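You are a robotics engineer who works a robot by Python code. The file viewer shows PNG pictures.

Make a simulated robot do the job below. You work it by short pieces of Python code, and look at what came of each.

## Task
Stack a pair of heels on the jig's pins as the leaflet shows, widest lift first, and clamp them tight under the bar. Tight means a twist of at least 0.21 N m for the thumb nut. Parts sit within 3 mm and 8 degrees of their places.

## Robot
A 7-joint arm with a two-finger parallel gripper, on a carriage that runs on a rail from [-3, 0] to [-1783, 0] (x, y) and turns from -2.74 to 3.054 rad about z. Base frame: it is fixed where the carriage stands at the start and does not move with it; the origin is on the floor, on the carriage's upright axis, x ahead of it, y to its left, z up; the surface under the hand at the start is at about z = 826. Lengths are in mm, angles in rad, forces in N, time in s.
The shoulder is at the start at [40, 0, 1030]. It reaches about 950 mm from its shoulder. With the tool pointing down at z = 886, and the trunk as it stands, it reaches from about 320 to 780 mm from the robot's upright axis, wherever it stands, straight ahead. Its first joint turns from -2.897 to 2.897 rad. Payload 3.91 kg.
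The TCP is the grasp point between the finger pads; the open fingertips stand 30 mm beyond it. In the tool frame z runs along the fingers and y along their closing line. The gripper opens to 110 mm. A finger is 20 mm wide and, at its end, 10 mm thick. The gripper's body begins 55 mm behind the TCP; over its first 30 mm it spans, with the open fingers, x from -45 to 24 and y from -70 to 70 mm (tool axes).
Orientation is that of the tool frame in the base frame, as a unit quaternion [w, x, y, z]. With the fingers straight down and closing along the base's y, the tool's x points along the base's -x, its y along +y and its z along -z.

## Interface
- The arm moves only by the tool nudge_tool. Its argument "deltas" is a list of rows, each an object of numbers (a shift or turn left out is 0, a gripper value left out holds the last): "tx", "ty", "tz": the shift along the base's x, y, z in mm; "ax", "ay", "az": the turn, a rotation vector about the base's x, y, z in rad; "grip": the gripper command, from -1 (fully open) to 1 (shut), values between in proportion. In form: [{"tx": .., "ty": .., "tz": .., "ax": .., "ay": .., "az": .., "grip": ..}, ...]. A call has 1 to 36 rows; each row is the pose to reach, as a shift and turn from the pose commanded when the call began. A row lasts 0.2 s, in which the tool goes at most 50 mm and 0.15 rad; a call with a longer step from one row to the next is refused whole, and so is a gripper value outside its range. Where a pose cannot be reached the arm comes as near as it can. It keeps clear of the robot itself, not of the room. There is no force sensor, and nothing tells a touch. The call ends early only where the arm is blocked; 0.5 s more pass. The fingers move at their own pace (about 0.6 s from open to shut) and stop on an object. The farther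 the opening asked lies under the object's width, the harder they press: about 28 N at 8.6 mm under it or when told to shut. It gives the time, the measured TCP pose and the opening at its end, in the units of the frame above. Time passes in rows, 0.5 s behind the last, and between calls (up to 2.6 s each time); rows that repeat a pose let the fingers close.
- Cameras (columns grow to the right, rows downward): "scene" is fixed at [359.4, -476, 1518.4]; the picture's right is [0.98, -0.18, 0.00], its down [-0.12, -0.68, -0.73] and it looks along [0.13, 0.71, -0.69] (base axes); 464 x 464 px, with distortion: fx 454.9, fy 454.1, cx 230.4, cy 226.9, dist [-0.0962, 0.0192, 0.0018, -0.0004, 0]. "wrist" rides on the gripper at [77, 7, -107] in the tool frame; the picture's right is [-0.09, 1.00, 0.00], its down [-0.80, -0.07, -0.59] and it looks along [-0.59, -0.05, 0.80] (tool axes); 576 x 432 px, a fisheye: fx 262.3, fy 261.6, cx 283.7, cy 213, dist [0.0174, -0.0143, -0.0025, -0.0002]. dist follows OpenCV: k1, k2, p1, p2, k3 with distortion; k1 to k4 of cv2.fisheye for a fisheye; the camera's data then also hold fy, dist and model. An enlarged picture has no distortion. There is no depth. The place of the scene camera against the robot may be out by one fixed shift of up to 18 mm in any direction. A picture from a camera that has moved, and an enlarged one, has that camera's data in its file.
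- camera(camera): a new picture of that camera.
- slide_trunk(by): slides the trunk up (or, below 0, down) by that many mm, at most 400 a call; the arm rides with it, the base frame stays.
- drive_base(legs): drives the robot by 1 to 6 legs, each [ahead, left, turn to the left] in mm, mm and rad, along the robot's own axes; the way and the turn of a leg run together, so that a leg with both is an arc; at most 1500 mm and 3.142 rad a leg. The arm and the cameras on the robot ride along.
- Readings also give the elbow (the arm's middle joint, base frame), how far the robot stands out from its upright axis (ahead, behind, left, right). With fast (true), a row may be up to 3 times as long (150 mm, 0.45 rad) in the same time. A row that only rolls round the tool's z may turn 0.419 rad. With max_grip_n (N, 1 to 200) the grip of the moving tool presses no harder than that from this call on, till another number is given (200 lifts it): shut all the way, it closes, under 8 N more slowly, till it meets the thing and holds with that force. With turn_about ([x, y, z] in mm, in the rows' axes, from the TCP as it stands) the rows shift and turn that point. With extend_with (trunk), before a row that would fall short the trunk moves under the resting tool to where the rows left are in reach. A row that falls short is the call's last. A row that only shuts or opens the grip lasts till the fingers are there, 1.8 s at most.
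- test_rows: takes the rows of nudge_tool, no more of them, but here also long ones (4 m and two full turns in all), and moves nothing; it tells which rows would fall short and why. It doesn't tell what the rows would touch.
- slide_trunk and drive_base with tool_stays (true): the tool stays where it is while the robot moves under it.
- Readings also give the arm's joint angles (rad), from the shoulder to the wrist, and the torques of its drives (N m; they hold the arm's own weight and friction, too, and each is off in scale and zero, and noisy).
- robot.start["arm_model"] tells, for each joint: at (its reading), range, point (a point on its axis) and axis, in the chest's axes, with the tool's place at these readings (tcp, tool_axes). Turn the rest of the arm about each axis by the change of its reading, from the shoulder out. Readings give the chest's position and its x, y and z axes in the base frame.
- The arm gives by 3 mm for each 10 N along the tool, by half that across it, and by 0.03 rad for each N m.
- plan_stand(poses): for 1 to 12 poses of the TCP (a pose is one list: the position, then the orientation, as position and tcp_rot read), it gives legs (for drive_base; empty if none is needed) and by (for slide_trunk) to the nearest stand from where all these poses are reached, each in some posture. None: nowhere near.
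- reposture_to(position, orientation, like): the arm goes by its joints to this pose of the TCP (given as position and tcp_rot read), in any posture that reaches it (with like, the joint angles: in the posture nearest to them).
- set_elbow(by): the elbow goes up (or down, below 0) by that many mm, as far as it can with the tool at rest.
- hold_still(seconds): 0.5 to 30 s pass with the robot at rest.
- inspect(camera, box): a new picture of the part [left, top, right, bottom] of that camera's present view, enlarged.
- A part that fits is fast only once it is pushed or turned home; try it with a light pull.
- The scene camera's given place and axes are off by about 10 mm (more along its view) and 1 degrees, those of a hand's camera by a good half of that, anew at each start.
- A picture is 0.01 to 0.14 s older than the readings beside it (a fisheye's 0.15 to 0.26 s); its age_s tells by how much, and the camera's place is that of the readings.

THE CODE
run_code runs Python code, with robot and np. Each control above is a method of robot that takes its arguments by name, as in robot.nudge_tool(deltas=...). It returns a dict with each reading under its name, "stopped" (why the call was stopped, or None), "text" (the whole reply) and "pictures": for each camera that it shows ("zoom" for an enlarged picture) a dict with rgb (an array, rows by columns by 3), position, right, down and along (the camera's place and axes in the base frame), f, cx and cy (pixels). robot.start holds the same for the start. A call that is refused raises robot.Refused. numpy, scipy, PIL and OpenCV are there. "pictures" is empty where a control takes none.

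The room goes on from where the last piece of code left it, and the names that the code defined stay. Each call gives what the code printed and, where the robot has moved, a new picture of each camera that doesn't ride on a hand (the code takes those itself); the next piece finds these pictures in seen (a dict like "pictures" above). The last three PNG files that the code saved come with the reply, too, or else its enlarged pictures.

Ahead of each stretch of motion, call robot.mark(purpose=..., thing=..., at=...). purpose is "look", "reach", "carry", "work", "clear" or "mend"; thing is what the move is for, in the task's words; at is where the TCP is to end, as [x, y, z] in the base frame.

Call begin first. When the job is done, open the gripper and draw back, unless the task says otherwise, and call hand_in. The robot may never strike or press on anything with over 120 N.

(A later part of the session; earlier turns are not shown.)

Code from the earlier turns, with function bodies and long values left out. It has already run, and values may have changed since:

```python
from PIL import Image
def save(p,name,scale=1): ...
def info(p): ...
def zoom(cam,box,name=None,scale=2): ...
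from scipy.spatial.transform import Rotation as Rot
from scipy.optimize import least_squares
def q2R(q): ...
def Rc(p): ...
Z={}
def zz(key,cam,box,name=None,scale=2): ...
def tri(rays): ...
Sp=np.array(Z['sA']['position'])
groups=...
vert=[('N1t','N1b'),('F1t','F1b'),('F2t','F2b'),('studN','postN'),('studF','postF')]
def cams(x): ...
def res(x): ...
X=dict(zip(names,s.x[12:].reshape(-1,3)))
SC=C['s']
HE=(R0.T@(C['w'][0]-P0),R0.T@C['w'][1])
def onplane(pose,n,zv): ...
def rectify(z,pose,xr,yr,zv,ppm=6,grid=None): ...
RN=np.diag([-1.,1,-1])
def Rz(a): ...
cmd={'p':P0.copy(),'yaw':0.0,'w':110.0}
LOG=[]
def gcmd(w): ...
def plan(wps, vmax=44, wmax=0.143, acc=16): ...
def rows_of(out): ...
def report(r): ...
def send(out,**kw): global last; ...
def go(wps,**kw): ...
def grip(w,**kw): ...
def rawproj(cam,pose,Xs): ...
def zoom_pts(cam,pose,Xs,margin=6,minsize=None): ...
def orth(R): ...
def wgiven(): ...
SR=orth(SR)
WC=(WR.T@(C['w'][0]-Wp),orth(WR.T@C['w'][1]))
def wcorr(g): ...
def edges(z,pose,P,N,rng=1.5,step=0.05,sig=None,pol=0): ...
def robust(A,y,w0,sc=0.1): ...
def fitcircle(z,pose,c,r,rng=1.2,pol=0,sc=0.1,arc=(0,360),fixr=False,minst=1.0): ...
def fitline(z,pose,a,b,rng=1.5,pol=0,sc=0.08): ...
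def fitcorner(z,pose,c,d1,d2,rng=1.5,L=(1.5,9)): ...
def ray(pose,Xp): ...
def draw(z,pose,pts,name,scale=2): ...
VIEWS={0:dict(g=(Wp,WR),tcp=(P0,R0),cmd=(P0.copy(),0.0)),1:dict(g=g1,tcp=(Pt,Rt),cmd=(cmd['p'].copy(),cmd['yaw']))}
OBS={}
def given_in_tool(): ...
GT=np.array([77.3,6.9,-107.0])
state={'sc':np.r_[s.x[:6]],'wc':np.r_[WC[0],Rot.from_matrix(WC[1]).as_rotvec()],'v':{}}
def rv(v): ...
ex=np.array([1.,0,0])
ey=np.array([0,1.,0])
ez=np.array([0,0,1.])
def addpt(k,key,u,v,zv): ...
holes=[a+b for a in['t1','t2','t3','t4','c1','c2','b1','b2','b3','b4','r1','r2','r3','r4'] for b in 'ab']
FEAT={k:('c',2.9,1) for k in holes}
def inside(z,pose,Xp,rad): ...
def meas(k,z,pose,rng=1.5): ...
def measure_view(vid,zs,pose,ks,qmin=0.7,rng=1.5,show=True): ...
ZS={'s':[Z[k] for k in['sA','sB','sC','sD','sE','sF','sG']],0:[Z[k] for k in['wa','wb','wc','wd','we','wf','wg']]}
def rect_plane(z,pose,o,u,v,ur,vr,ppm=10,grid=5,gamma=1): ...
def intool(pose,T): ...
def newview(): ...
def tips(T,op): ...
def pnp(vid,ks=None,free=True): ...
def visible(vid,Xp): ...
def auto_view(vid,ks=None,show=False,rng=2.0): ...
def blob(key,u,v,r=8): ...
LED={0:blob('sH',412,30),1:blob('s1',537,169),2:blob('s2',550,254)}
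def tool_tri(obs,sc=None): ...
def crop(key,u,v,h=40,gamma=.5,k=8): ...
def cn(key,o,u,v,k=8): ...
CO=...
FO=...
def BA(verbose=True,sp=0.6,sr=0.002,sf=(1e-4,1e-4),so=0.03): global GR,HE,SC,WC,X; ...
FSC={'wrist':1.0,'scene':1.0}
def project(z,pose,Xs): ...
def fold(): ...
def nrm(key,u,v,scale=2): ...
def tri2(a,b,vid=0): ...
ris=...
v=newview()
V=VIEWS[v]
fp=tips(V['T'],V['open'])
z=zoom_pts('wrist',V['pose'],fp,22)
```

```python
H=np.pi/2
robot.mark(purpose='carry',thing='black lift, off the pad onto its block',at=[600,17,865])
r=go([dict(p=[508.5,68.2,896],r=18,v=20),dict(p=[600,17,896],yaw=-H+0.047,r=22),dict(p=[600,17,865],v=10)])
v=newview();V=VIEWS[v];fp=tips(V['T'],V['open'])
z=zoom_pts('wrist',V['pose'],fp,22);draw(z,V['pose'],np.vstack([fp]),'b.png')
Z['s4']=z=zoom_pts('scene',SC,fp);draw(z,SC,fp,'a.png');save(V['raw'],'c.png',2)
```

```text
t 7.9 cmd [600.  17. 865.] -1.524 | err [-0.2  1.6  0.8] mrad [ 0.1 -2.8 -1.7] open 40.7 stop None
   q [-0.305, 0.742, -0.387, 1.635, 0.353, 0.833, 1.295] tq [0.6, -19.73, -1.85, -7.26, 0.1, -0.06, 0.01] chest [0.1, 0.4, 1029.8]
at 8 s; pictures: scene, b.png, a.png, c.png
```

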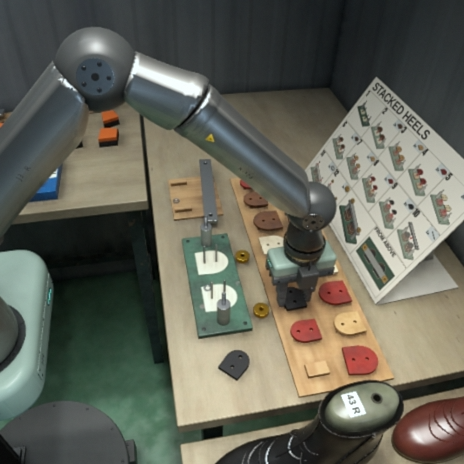

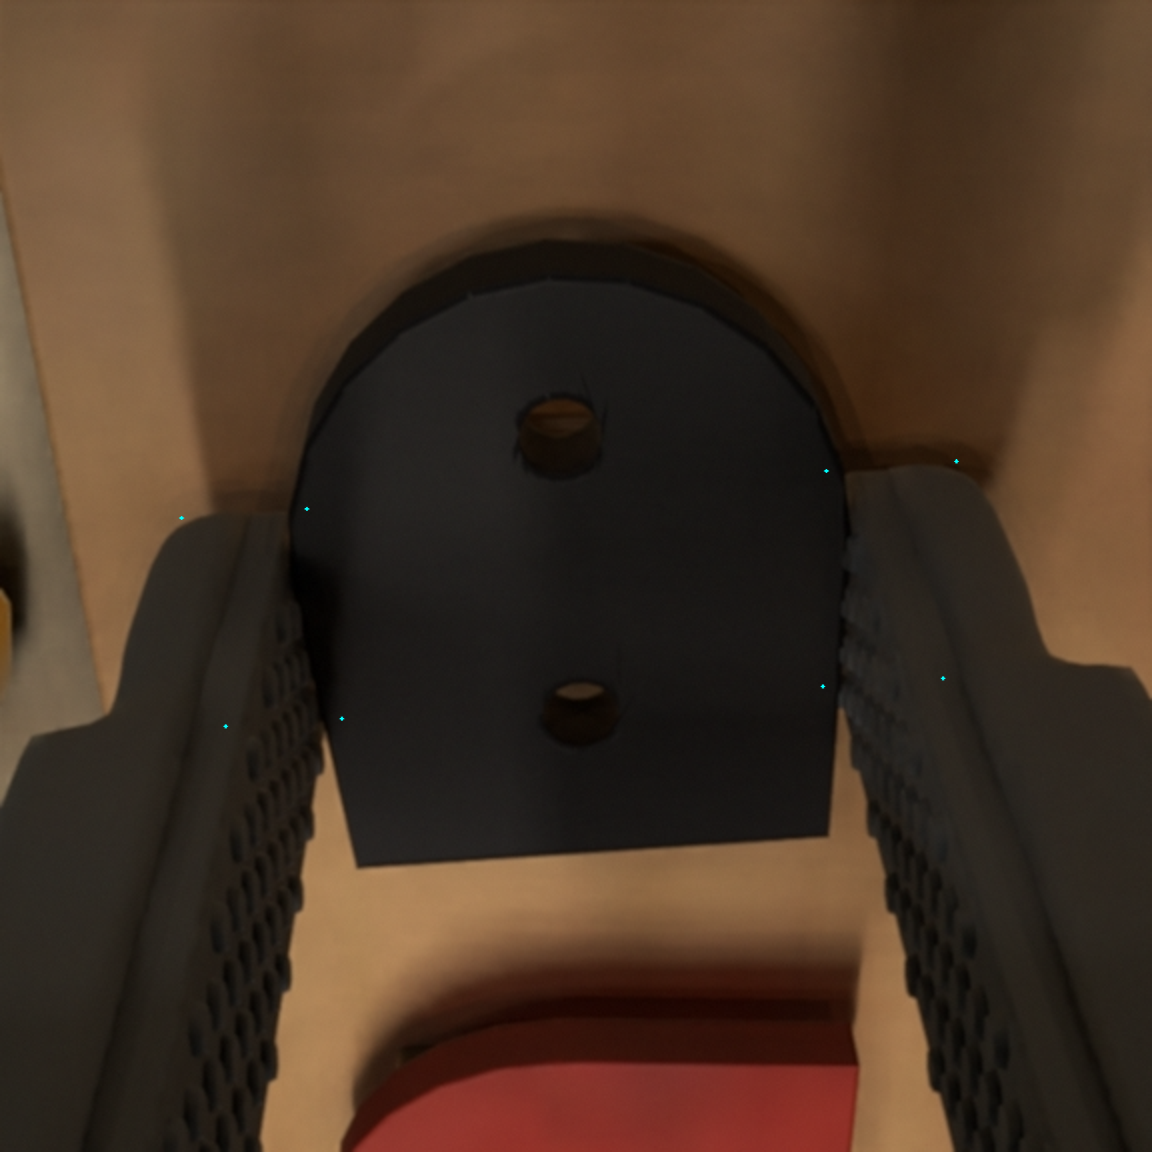

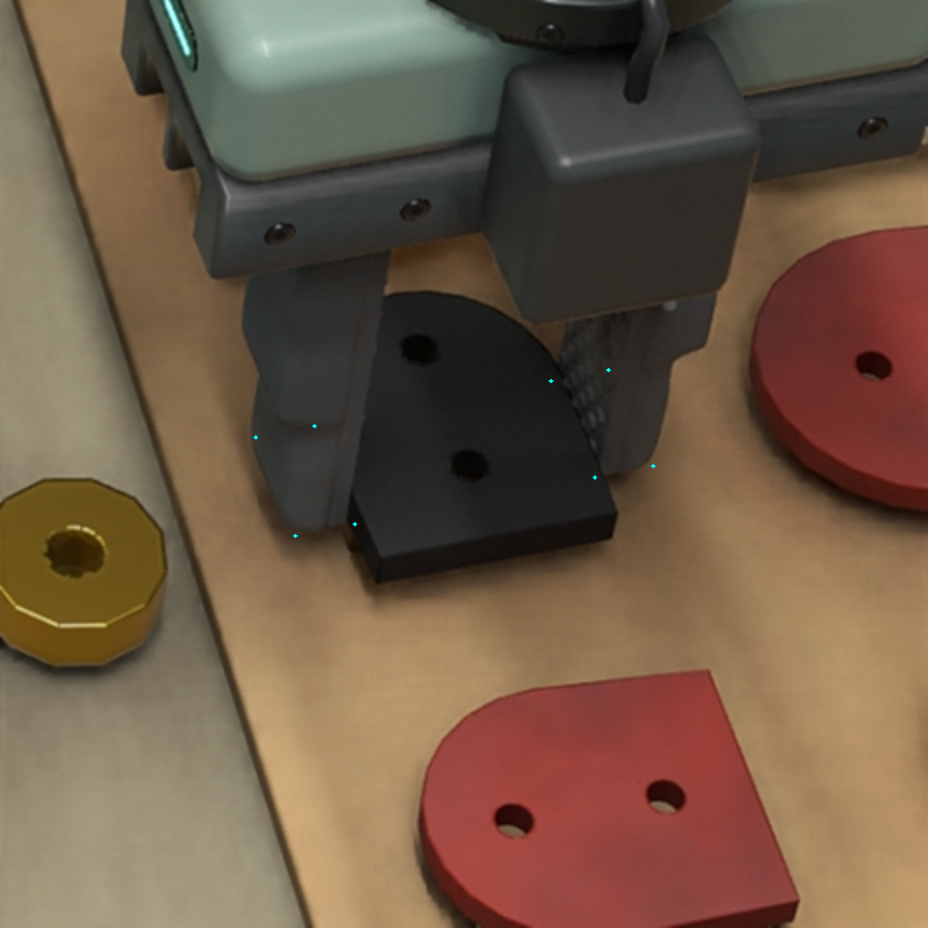

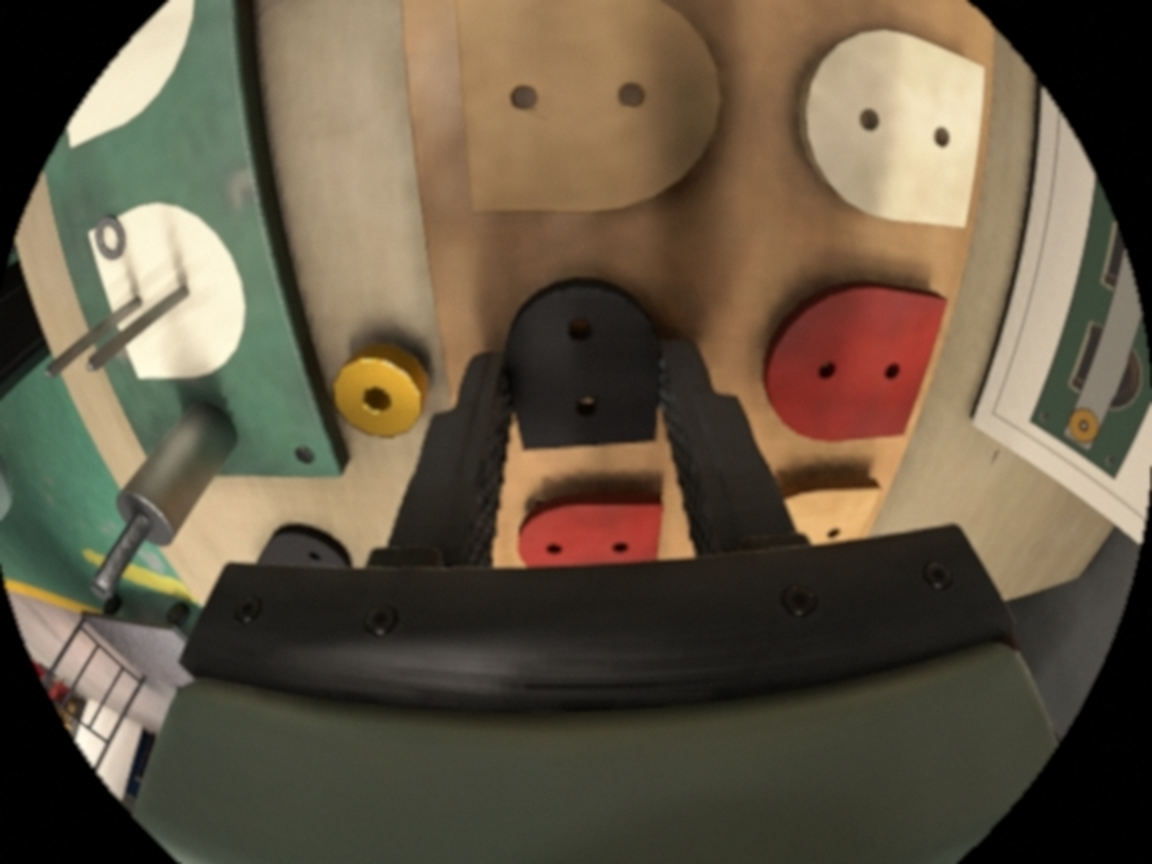

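```python
for k in['kAc1','kAc2']: FEAT.pop(k,None)
def visible(vid,Xp):
    V=VIEWS[vid];pose=V['pose'];p=(Xp-pose[0])@pose[1]
    if p[2]<0.55*np.linalg.norm(p): return False
    u,v=rawproj('wrist',pose,Xp)[0]
    return 12<u<564 and 10<v<278 and np.hypot(u-284,v-213)<268
auto_view(4,show=True)
BA(sf=(.005,.005));fold()
for k in['padN_n','t1a','brd1','kB1','washA','nutN','N1t','N2t']: print(k,X[k])
save(Z['s4'],'a.png',1)
```

```text
4 t1a -0.10,0.13 r2.97 q1.0 | t1b -0.13,0.17 r2.96 q1.0 | t4a(X) 0.51,-3.56 r5.42 q0.2 | t4b 0.10,-0.06 r2.89 q1.0 | c2a -0.09,0.19 r2.92 q1.0 | c2b -0.00,0.24 r2.92 q1.0 | r2a -0.08,0.04 r2.92 q1.0 | r2b -0.07,0.08 r2.92 q1.0 | r4a 0.04,-0.01 r2.90 q1.0 | r4b -0.03,-0.12 r2.90 q1.0 | sc1(X) 0.20,-0.45 r4.66 q0.4 | sc2 0.06,-0.07 r3.99 q0.8 | washA -0.39,-0.07 r7.89 q0.8 | padN_n 0.18,0.07 r0.00 q1.0 | padN_f -0.08,0.15 r0.00 q1.0
view 4 n 13 rms 0.67 T [598.52  15.45 864.38] T-cmd [-1.48 -1.55 -0.62] mrad [ 1.24 -1.   -3.13] sd [0.05 0.05 0.05]
cost 86.4 737 scene [5.87 5.86 0.01] [-0.08 -1.32 -0.95] wrist [-4.57 -2.96  6.2 ] [ 0.54  0.01 -0.44] HE [  76.4     2.22 -100.25] sd [0.2  0.34 0.57] [0.3  0.29 0.62]
 fw,fs,ko % [-0.11 -0.    2.28] [0.09 0.24 0.59] corner [ 9.86  0.55 29.66] LED [  7.7  -58.53 -89.59] jig [433.04  24.5  831.97] holes 24.000884866285514
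 big [((1, 'padF_f'), 2.0), ((1, 'F1t'), 2.0), ((1, 'postN'), 1.9), ((2, 'washA'), 1.7), ((0, 'barc1'), 1.6), ((2, 'padN_n'), 1.3)] rms 0.38
 fingers [-1.42 -0.61  0.46 -0.58 -0.33 -1.2  -0.58  0.67  0.93 -1.82 -1.69 -1.15 -0.91 -0.58 -0.4  -0.11  0.24 -0.26 -1.34 -1.41  0.45  0.12  2.78 -3.3   0.07 -2.85
 -0.87  0.58  1.69 -1.63 -0.82  1.03]
  0 T-cmd [-0.35  0.44 -0.04] [0.67 1.17 0.22] T-read [-0.35  0.44 -0.04] T-cam [ 1.07  0.15 -0.45]
  1 T-cmd [-0.91  0.49 -0.17] [-1.24 -2.09  1.87] T-read [-0.01  0.29  0.73] T-cam [0.17 0.57 0.46]
  2 T-cmd [-1.59  0.08  0.12] [-2.17  1.03 -0.91] T-read [-0.39  0.68  0.52] T-cam [ 0.18 -0.16 -0.11]
  4 T-cmd [-1.07 -0.24 -0.13] [ 0.57 -1.61 -2.25] T-read [-0.87 -1.84 -0.93] T-cam [ 0.19 -0.17 -0.18]
padN_n [433.04  24.5  831.97]
t1a [587.4   93.34 839.78]
brd1 [ 556.05 -164.09  824.54]
kB1 [476.84 -75.81 826.71]
washA [445.31  79.21 833.17]
nutN [534.9   10.82 834.62]
N1t [449.38  54.14 878.11]
N2t [473.35  54.1  878.11]
at 8 s; pictures: a.png
```

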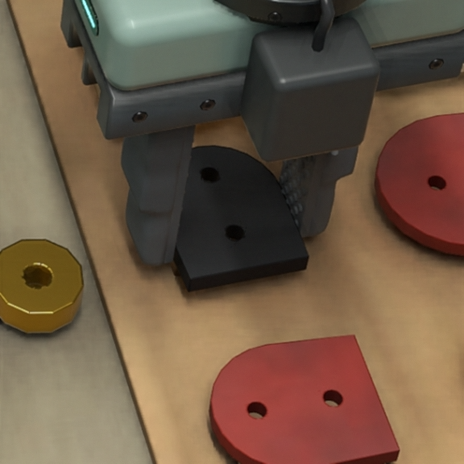

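```python
robot.mark(purpose='clear',thing='black lift',at=list(cmd['p']))
grip(52)
robot.mark(purpose='reach',thing='washer lying on the near pad',at=[446.5,79.2,861.7])
r=go([dict(p=[600,17,925],r=35),dict(p=[446.5,79.2,925],yaw=-H,w=26,r=35),dict(p=[446.5,79.2,870],v=22),dict(p=[446.5,79.2,861.7],v=5)])
def look(extra=(),m=22,auto=True,show=False):
    v=newview();V=VIEWS[v]
    if auto: auto_view(v,show=show)
    fp=tips(V['T'],V['open']*1.024)
    z=V['zw']=zoom_pts('wrist',V['pose'],fp,m);draw(z,V['pose'],np.vstack([fp]+list(extra)),'b.png')
    z=V['zs']=zoom_pts('scene',SC,fp);draw(z,SC,np.vstack([fp]+list(extra)),'a.png');return v
v=look([X['washA']],show=True);save(VIEWS[v]['raw'],'c.png',2)
```

```text
t 8.6 cmd [600.  17. 865.] -1.524 | err [-0.1  1.7  1.2] mrad [ 0.1 -2.8 -1.7] open 52.1 stop None
   q [-0.305, 0.74, -0.387, 1.635, 0.353, 0.833, 1.295] tq [0.02, -19.76, -2.16, -7.17, 0.03, 0.05, 0.04] chest [0.2, 0.4, 1029.8]
t 11.1 cmd [446.5  79.2 861.7] -1.571 | err [-0.9  1.7  2.4] mrad [ 2.8 -2.8  1.4] open 26.3 stop None
   q [-0.531, 0.468, -0.391, 2.162, 0.333, 0.562, 1.463] tq [0.88, -13.85, -0.42, -6.36, 0.09, -0.12, -0.02] chest [0.1, 0.4, 1029.8]
5 t1a -0.06,0.08 r2.83 q1.0 | t1b -0.01,0.06 r2.84 q1.0 | r2a -0.01,0.06 r2.76 q1.0 | washA 0.12,0.31 r7.82 q0.9 | padN_n -0.10,0.00 r0.00 q1.0 | padN_f -0.02,0.30 r0.00 q1.0 | padF_n 0.03,0.11 r0.00 q1.0 | padF_f 0.20,-0.06 r0.00 q1.0
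view 5 n 8 rms 0.8 T [445.64  79.41 864.23] T-cmd [-0.86  0.21  2.53] mrad [ 4.07 -4.65  1.15] sd [0.06 0.08 0.13]
at 11 s; pictures: scene, b.png, a.png, c.png
```

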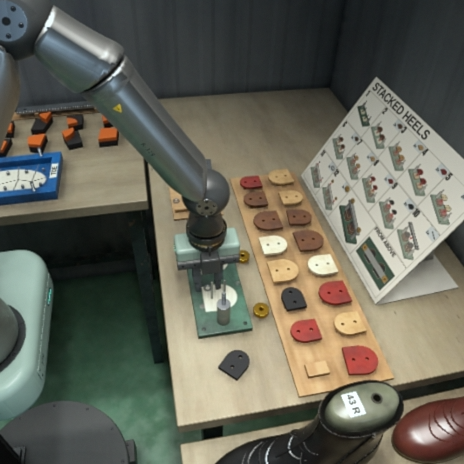

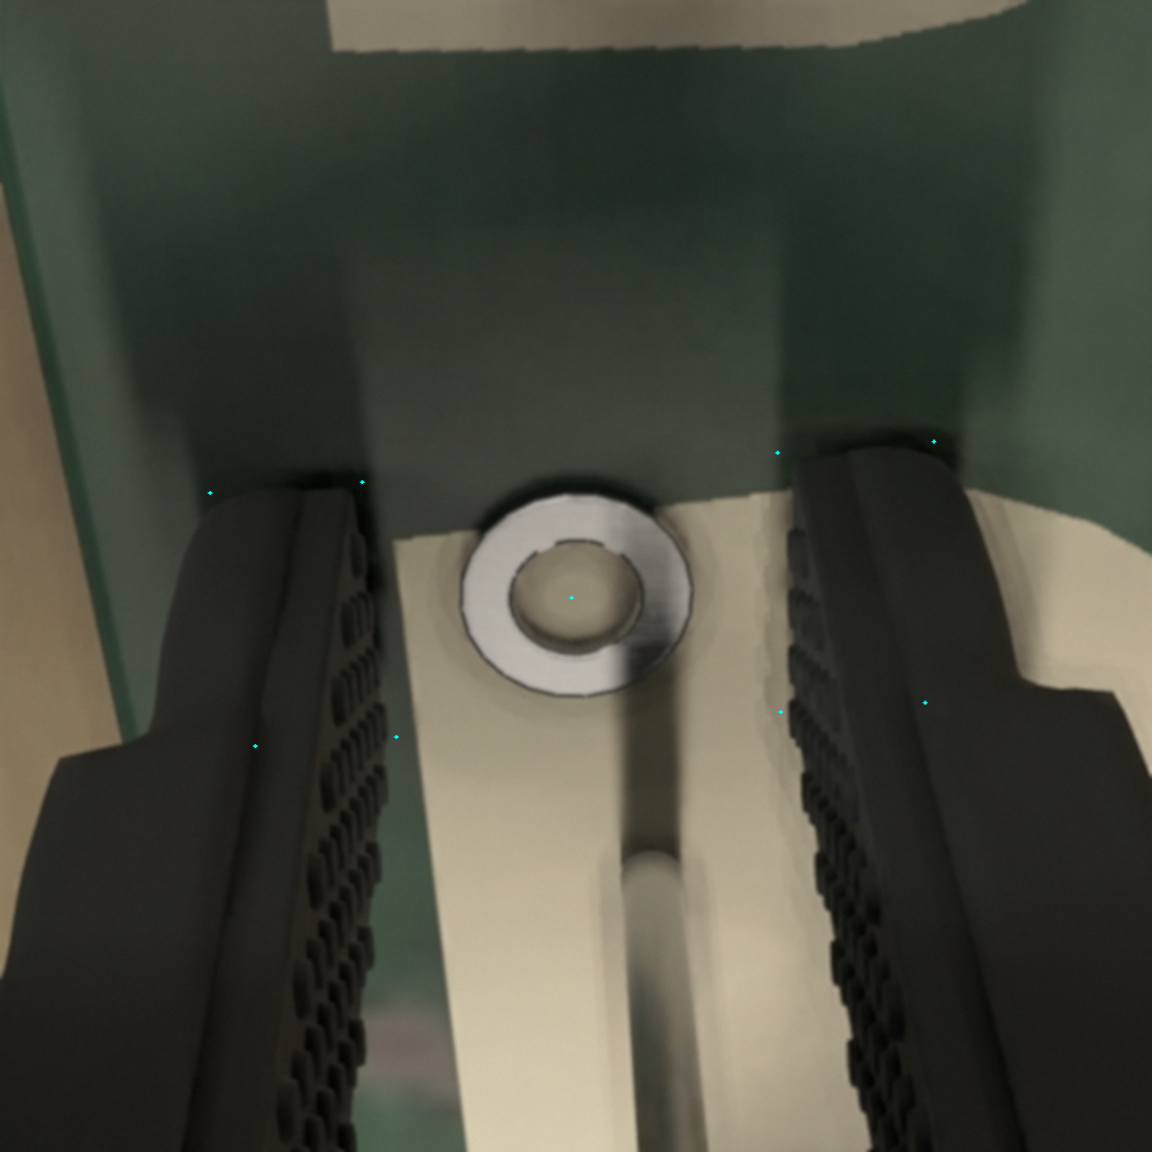

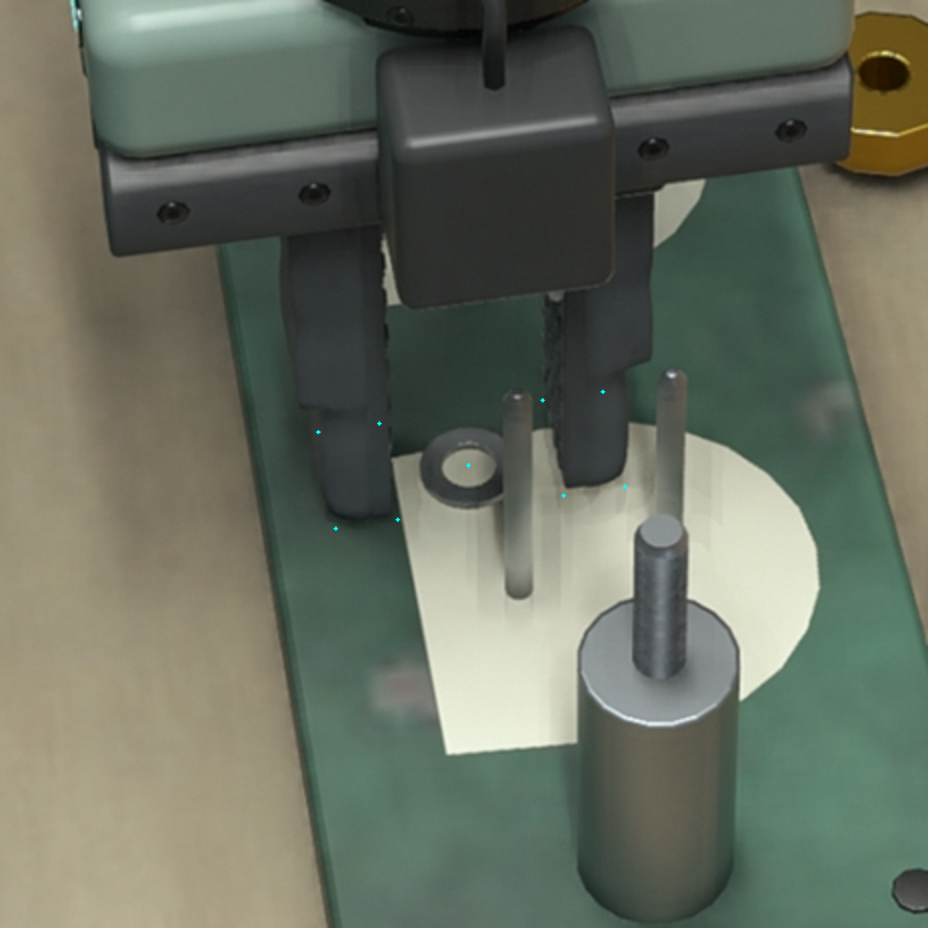

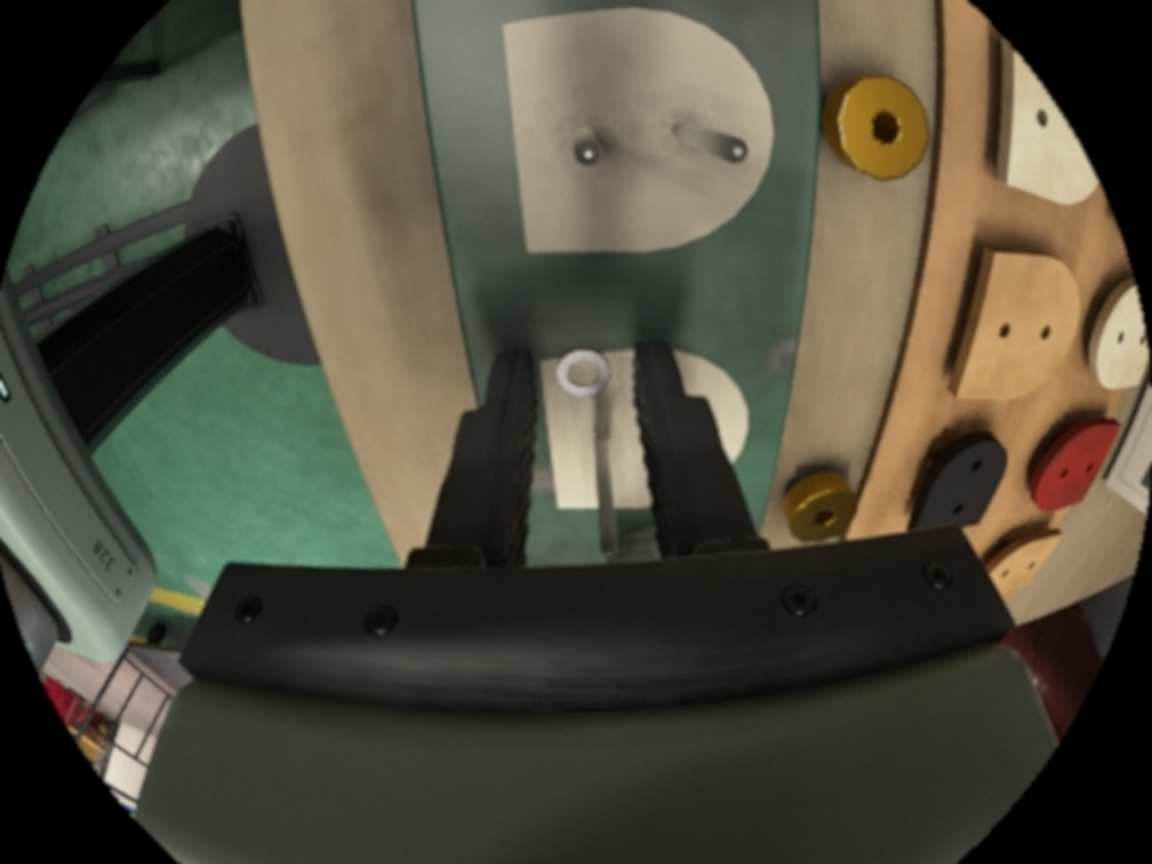

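```python
V=VIEWS[5];Z['s5']=V['zs'];Z['w5']=V['zw']
ps=intool(SC,V['T'])
a=rect_plane(Z['s5'],ps,[-9.9,0,0],ey,ez,(-32,32),(-5,40),14,5,.55)
b=rect_plane(Z['w5'],HE,[9.9,0,0],ey,ez,(-32,32),(10,40),14,5,.55)
Image.fromarray(np.vstack([a,b])).save('a.png')
print(robot.camera(camera='scene')['text'])
print([ (l[1]['position'],l[0]['p']) for l in LOG])
print(V['g'][0]-V['T'][1]@GT, V['T'][0])
```

```text
taken
[([505.1, 68.9, 924.1], array([506. ,  68.7, 925. ])), ([506.6, 67.6, 863.1], array([507.8,  68.2, 863.5])), ([506.5, 67.5, 863.2], array([507.8,  68.2, 863.5])), ([599.8, 18.6, 865.8], array([600.,  17., 865.])), ([599.9, 18.7, 866.2], array([600.,  17., 865.])), ([445.6, 80.9, 864.1], array([446.5,  79.2, 861.7]))]
[445.49  80.03 862.16] [445.64  79.41 864.23]
at 11 s; pictures: a.png
```

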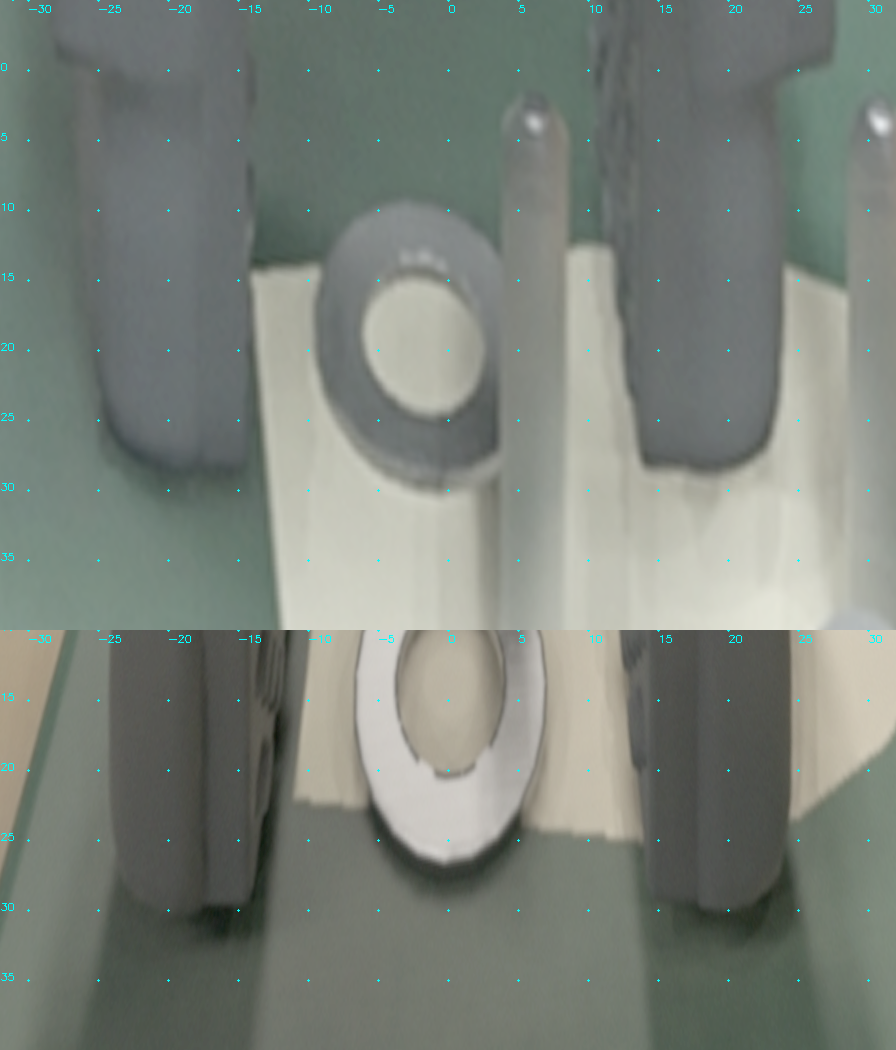

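```python
AM=robot.start['arm_model']
def fk(q):
    R=np.eye(3);t=np.zeros(3);P=[];A=[]
    for i in range(7):
        a=np.array(AM['axis'][i]);p=np.array(AM['point'][i]);P.append(R@p+t);A.append(R@a)
        Ri=rv(a/np.linalg.norm(a)*(q[i]-AM['at'][i]));t=t+R@(p-Ri@p);R=R@Ri
    return np.array(P),np.array(A),R@np.array(AM['tcp'])+t,R@np.array(AM['tool_axes']).T
def gcols(q):
    P,A,tcp,R=fk(q);f=np.array([0,0,9.81])
    col=lambda x,n:np.array([A[i]@np.cross((x-P[i])/1000,f) if i<n else 0 for i in range(7)])
    return np.array([col(P[3],3),col(P[5],5),col(tcp,7)]).T
def jac(q):
    P,A,tcp,R=fk(q);return np.array([np.r_[np.cross(A[i],(tcp-P[i])/1000),A[i]] for i in range(7)]).T
S=[robot.start]+[l[1] for l in LOG]
A_=np.vstack([gcols(s_['joint angles'])[1:4,:2] for s_ in S[:-1]]);b_=np.concatenate([s_['joint torques'][1:4] for s_ in S[:-1]])
m=np.linalg.lstsq(A_,b_,rcond=None)[0];print(m)
for s_ in S: 
    q=s_['joint angles'];print(np.array(s_['joint torques'])-gcols(q)[:,:2]@m, 'fk-read',fk(q)[2]+s_['chest position']-np.array(s_['position']))
print('per 10 N up',-jac(q).T@np.array([0,0,10,0,0,0]))
print([fk(l[1]['joint angles'])[2]+l[1]['chest position']-l[0]['p'] for l in LOG])
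print(robot.test_rows(deltas=[dict(tz=-2)])['text'])
```

```text
[2.16 2.57]
[ 0.31  1.26  0.89 -0.33 -0.    0.09  0.07] fk-read [-0.47  0.9   0.38]
[ 0.13 -0.05  0.73 -0.07 -0.   -0.04  0.08] fk-read [-0.25 -0.39 -1.07]
[ 0.72 -0.19  0.64 -0.82  0.07  0.05  0.05] fk-read [-0.18  1.15 -0.6 ]
[ 0.04  0.33  0.7  -0.18  0.02  0.07  0.05] fk-read [0.15 1.31 0.24]
[ 0.6  -0.16  0.92 -0.31  0.1  -0.06  0.01] fk-read [ 0.38  0.08 -0.1 ]
[ 0.02 -0.2   0.6  -0.21  0.03  0.05  0.04] fk-read [0.69 0.08 0.58]
[ 0.88  0.27  1.27 -0.95  0.09 -0.12 -0.02] fk-read [ 1.15  0.19 -0.42]
per 10 N up [ 0.    3.92  0.61  2.16 -0.    0.01 -0.  ]
[array([-1.15, -0.19, -1.97]), array([-1.38,  0.55, -1.  ]), array([-1.15,  0.61, -0.06]), array([0.18, 1.68, 0.7 ]), array([0.59, 1.78, 1.78]), array([0.25, 1.89, 1.98])]
every row is in reach
at 11 s; pictures: scene
```

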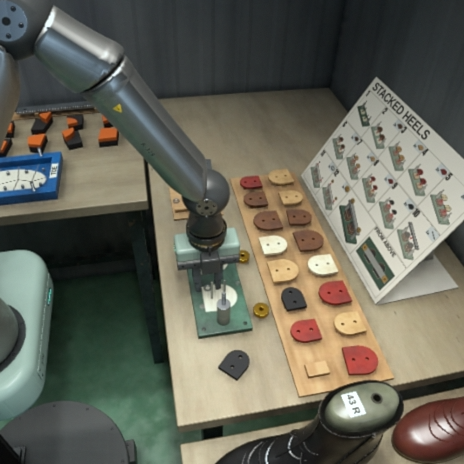

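```python
def resid(r): return np.array(r['joint torques'])-gcols(r['joint angles'])[:,:2]@m
robot.mark(purpose='reach',thing='washer lying on the near pad',at=[446.3,79.2,858.8])
r=go([dict(p=[446.3,79.2,858.8],v=3)]);print(resid(r))
v=look([X['washA']]);V=VIEWS[v];print('cam',V['g'][0]-V['T'][1]@GT-cmd['p'],'fk',fk(r['joint angles'])[2]+r['chest position']-cmd['p'])
```

```text
t 11.8 cmd [446.3  79.2 858.8] -1.571 | err [-0.3  0.8  4.5] mrad [ 4.2 -1.4  1.4] open 26.3 stop None
   q [-0.525, 0.473, -0.387, 2.162, 0.339, 0.559, 1.457] tq [1.33, -11.42, -1.13, -4.43, -0.19, -0.08, -0.03] chest [-0.0, 0.5, 1029.9]
[ 1.33  2.75  0.56  0.95 -0.19 -0.08 -0.03]
view 6 n 5 rms 0.81 T [446.1   79.46 860.76] T-cmd [-0.2   0.26  1.96] mrad [ 3.27 -3.39  3.35] sd [0.07 0.09 0.13]
cam [-0.08  0.33  3.63] fk [0.35 1.42 2.78]
at 12 s; pictures: scene, b.png, a.png
```

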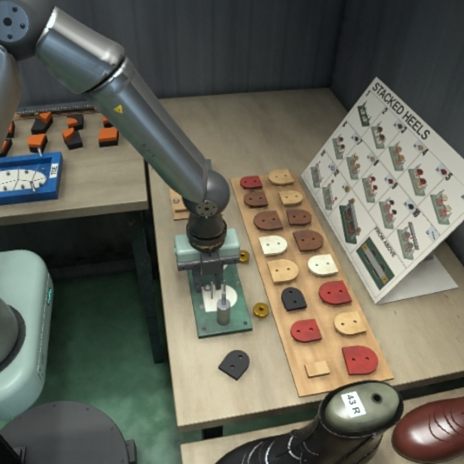

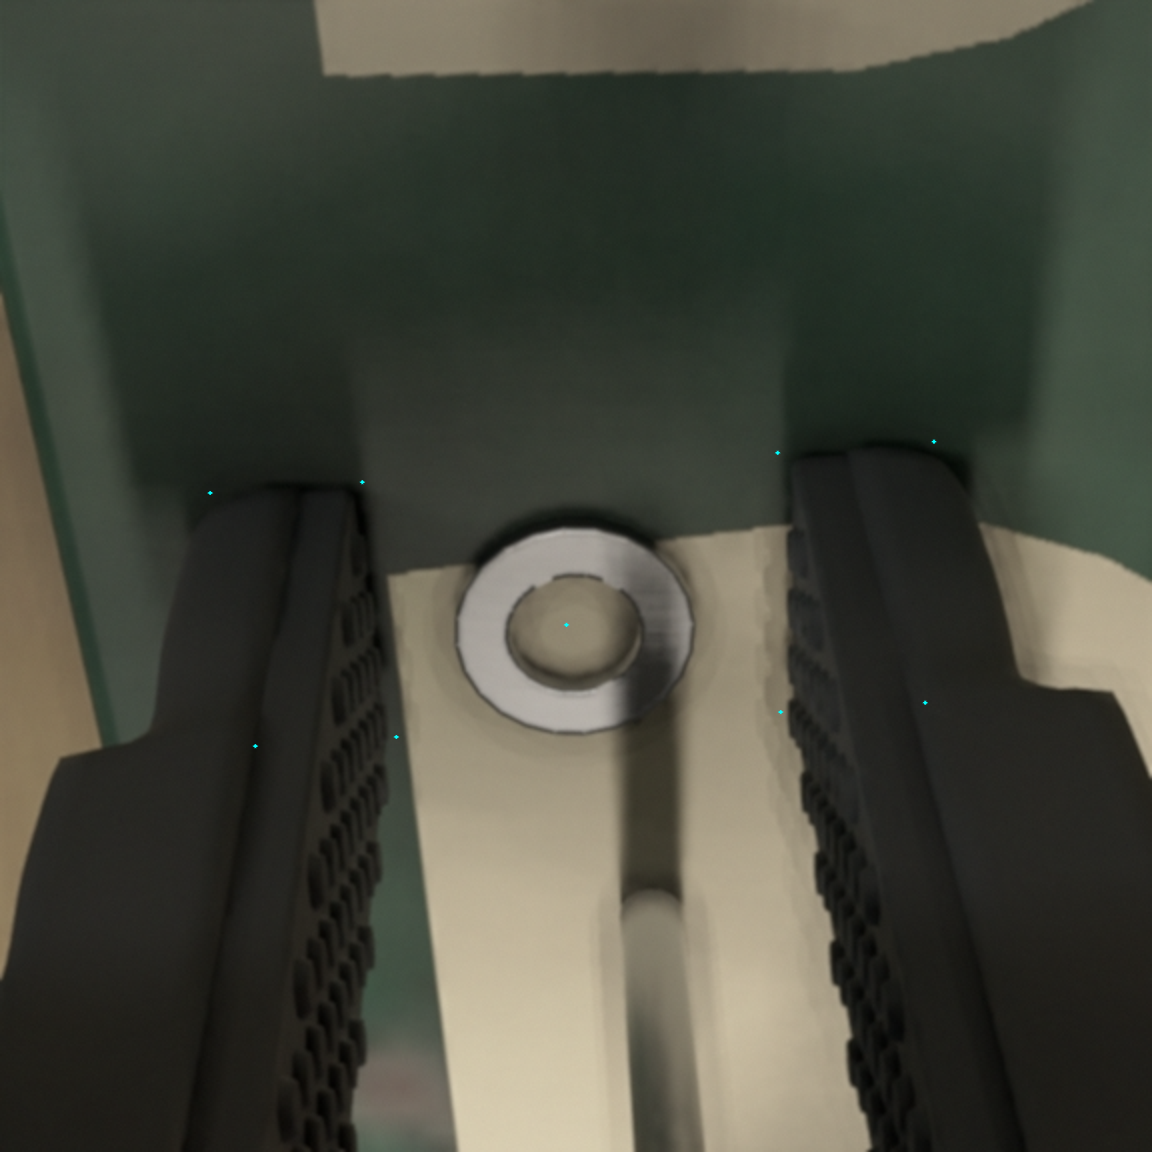

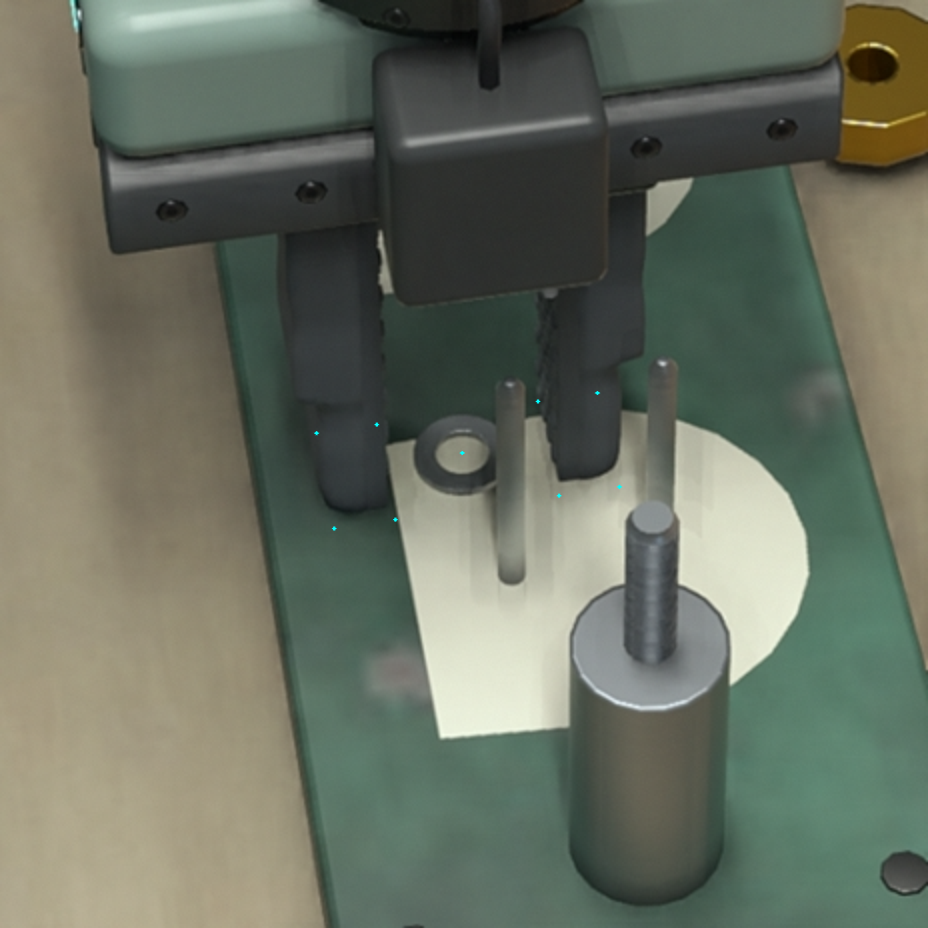

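```python
v=newview();auto_view(v,show=True);V=VIEWS[v];print(V['raw']['age_s'],V['g'][0],VIEWS[6]['g'][0],VIEWS[5]['g'][0])
fp=tips(V['T'],V['open']*1.024);V['zs']=zoom_pts('scene',SC,fp);V['zw']=zoom_pts('wrist',V['pose'],fp,22)
T=(np.array([446,79.4,862.]),Rz(-H)@RN);ps=intool(SC,T)
Image.fromarray(np.vstack([rect_plane(VIEWS[k]['zs'],ps,[-9.9,0,0],ey,ez,(-32,32),(15,38),14,5,.55) for k in(5,6,7)])).save('a.png')
Image.fromarray(np.vstack([rect_plane(VIEWS[k]['zw'],HE,[0,0,30],ey,-ex,(-32,32),(-14,12),14,5,.55) for k in(5,6,7)])).save('b.png')
print(robot.camera(camera='wrist')['text'])
```

```text
7 t1a(X) 2.20,-0.43 r2.65 q0.7 | t1b(X) 2.23,-0.64 r2.29 q0.7 | r2a(X) -0.26,-0.65 r2.65 q0.2 | washA 0.29,-0.04 r7.91 q0.9 | padN_n -0.15,-0.38 r0.00 q1.0 | padN_f -0.06,-0.10 r0.00 q1.0 | padF_n -0.02,0.03 r0.00 q1.0 | padF_f 0.14,0.67 r0.00 q1.0
view 7 n 5 rms 0.82 T [446.08  79.46 860.74] T-cmd [-0.22  0.26  1.94] mrad [ 3.17 -3.4   3.54] sd [0.08 0.09 0.14]
0.248 [452.5 156.5 969.7] [452.5 156.5 969.7] [451.8 156.9 969.5]
taken
at 12 s; pictures: a.png, b.png
```

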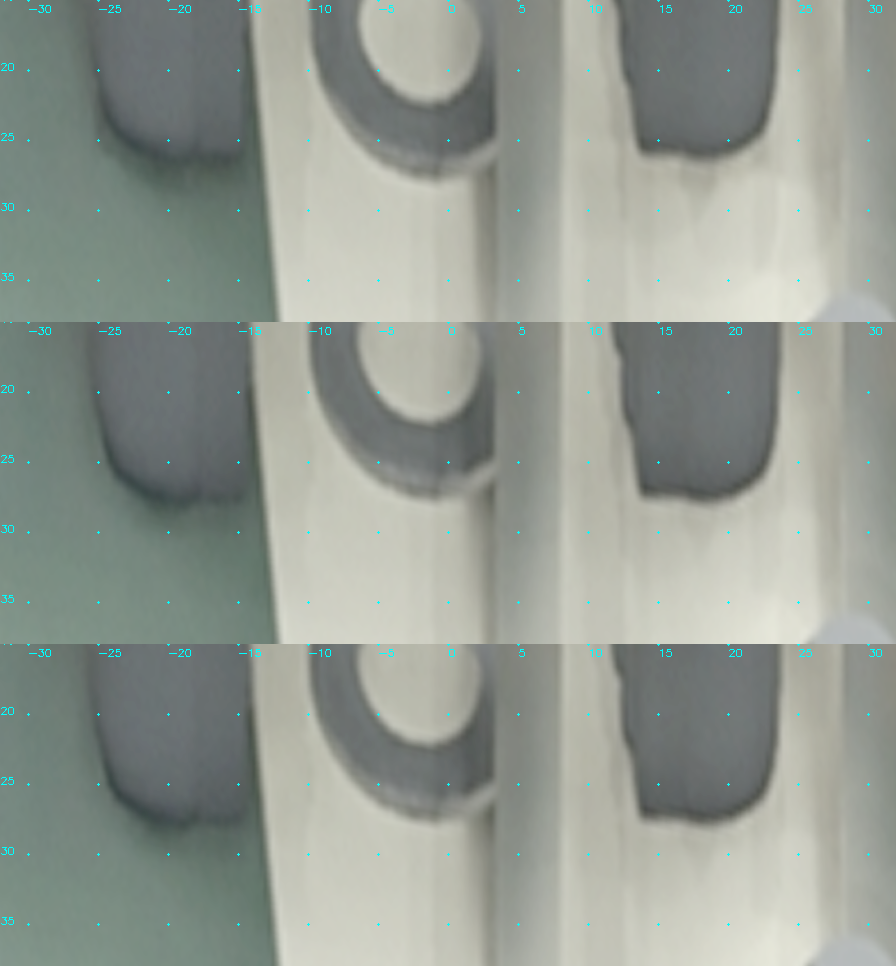

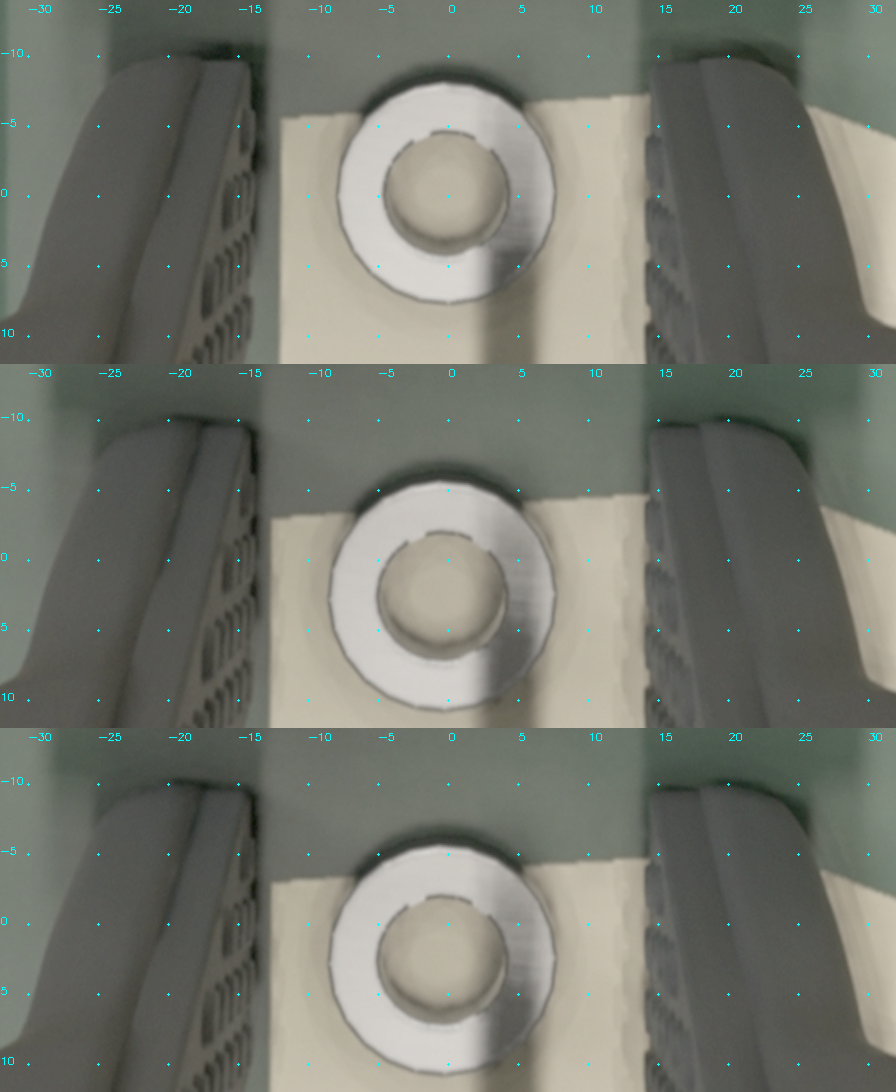

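```python
V=VIEWS[7]
r_=robot.inspect(camera='wrist',box=[170,0,470,290]);z=dict(r_['pictures']['zoom']);z['cam']='wrist';print(info(z))
draw(z,V['pose'],np.array([X[k] for k in X]),'a.png')
for v in(5,6,7):
    print(v,[(round(z['f']),z['cx'],z['cy'],z['age_s']) for z in ZS[v]], VIEWS[v]['zw']['age_s'],VIEWS[v]['zw']['f'])
z=zoom_pts('scene',SC,[X['sc1'],X['sc4'],X['sc2'],X['sc3']]);draw(z,SC,np.array([X[k] for k in X]),'b.png')
```

```text
{'position': array([452.5, 156.5, 969.7]), 'right': array([ 1.  , -0.09,  0.  ]), 'down': array([-0.07, -0.8 ,  0.59]), 'along': array([-0.05, -0.59, -0.81]), 'f': 309.7, 'cx': 190.8, 'cy': 451.6, 'age_s': 0.248, 'cam': 'wrist'}
5 [(569, -429.0, 462.3, 0.248), (134, 287.8, 287.8, 0.248)] 0.248 1111.4
6 [(566, -427.4, 465.6, 0.248), (134, 287.8, 287.8, 0.248)] 0.248 1111.4
7 [(566, -427.4, 465.6, 0.248), (134, 287.8, 287.8, 0.248)] 0.248 1111.4
at 12 s; pictures: a.png, b.png
```

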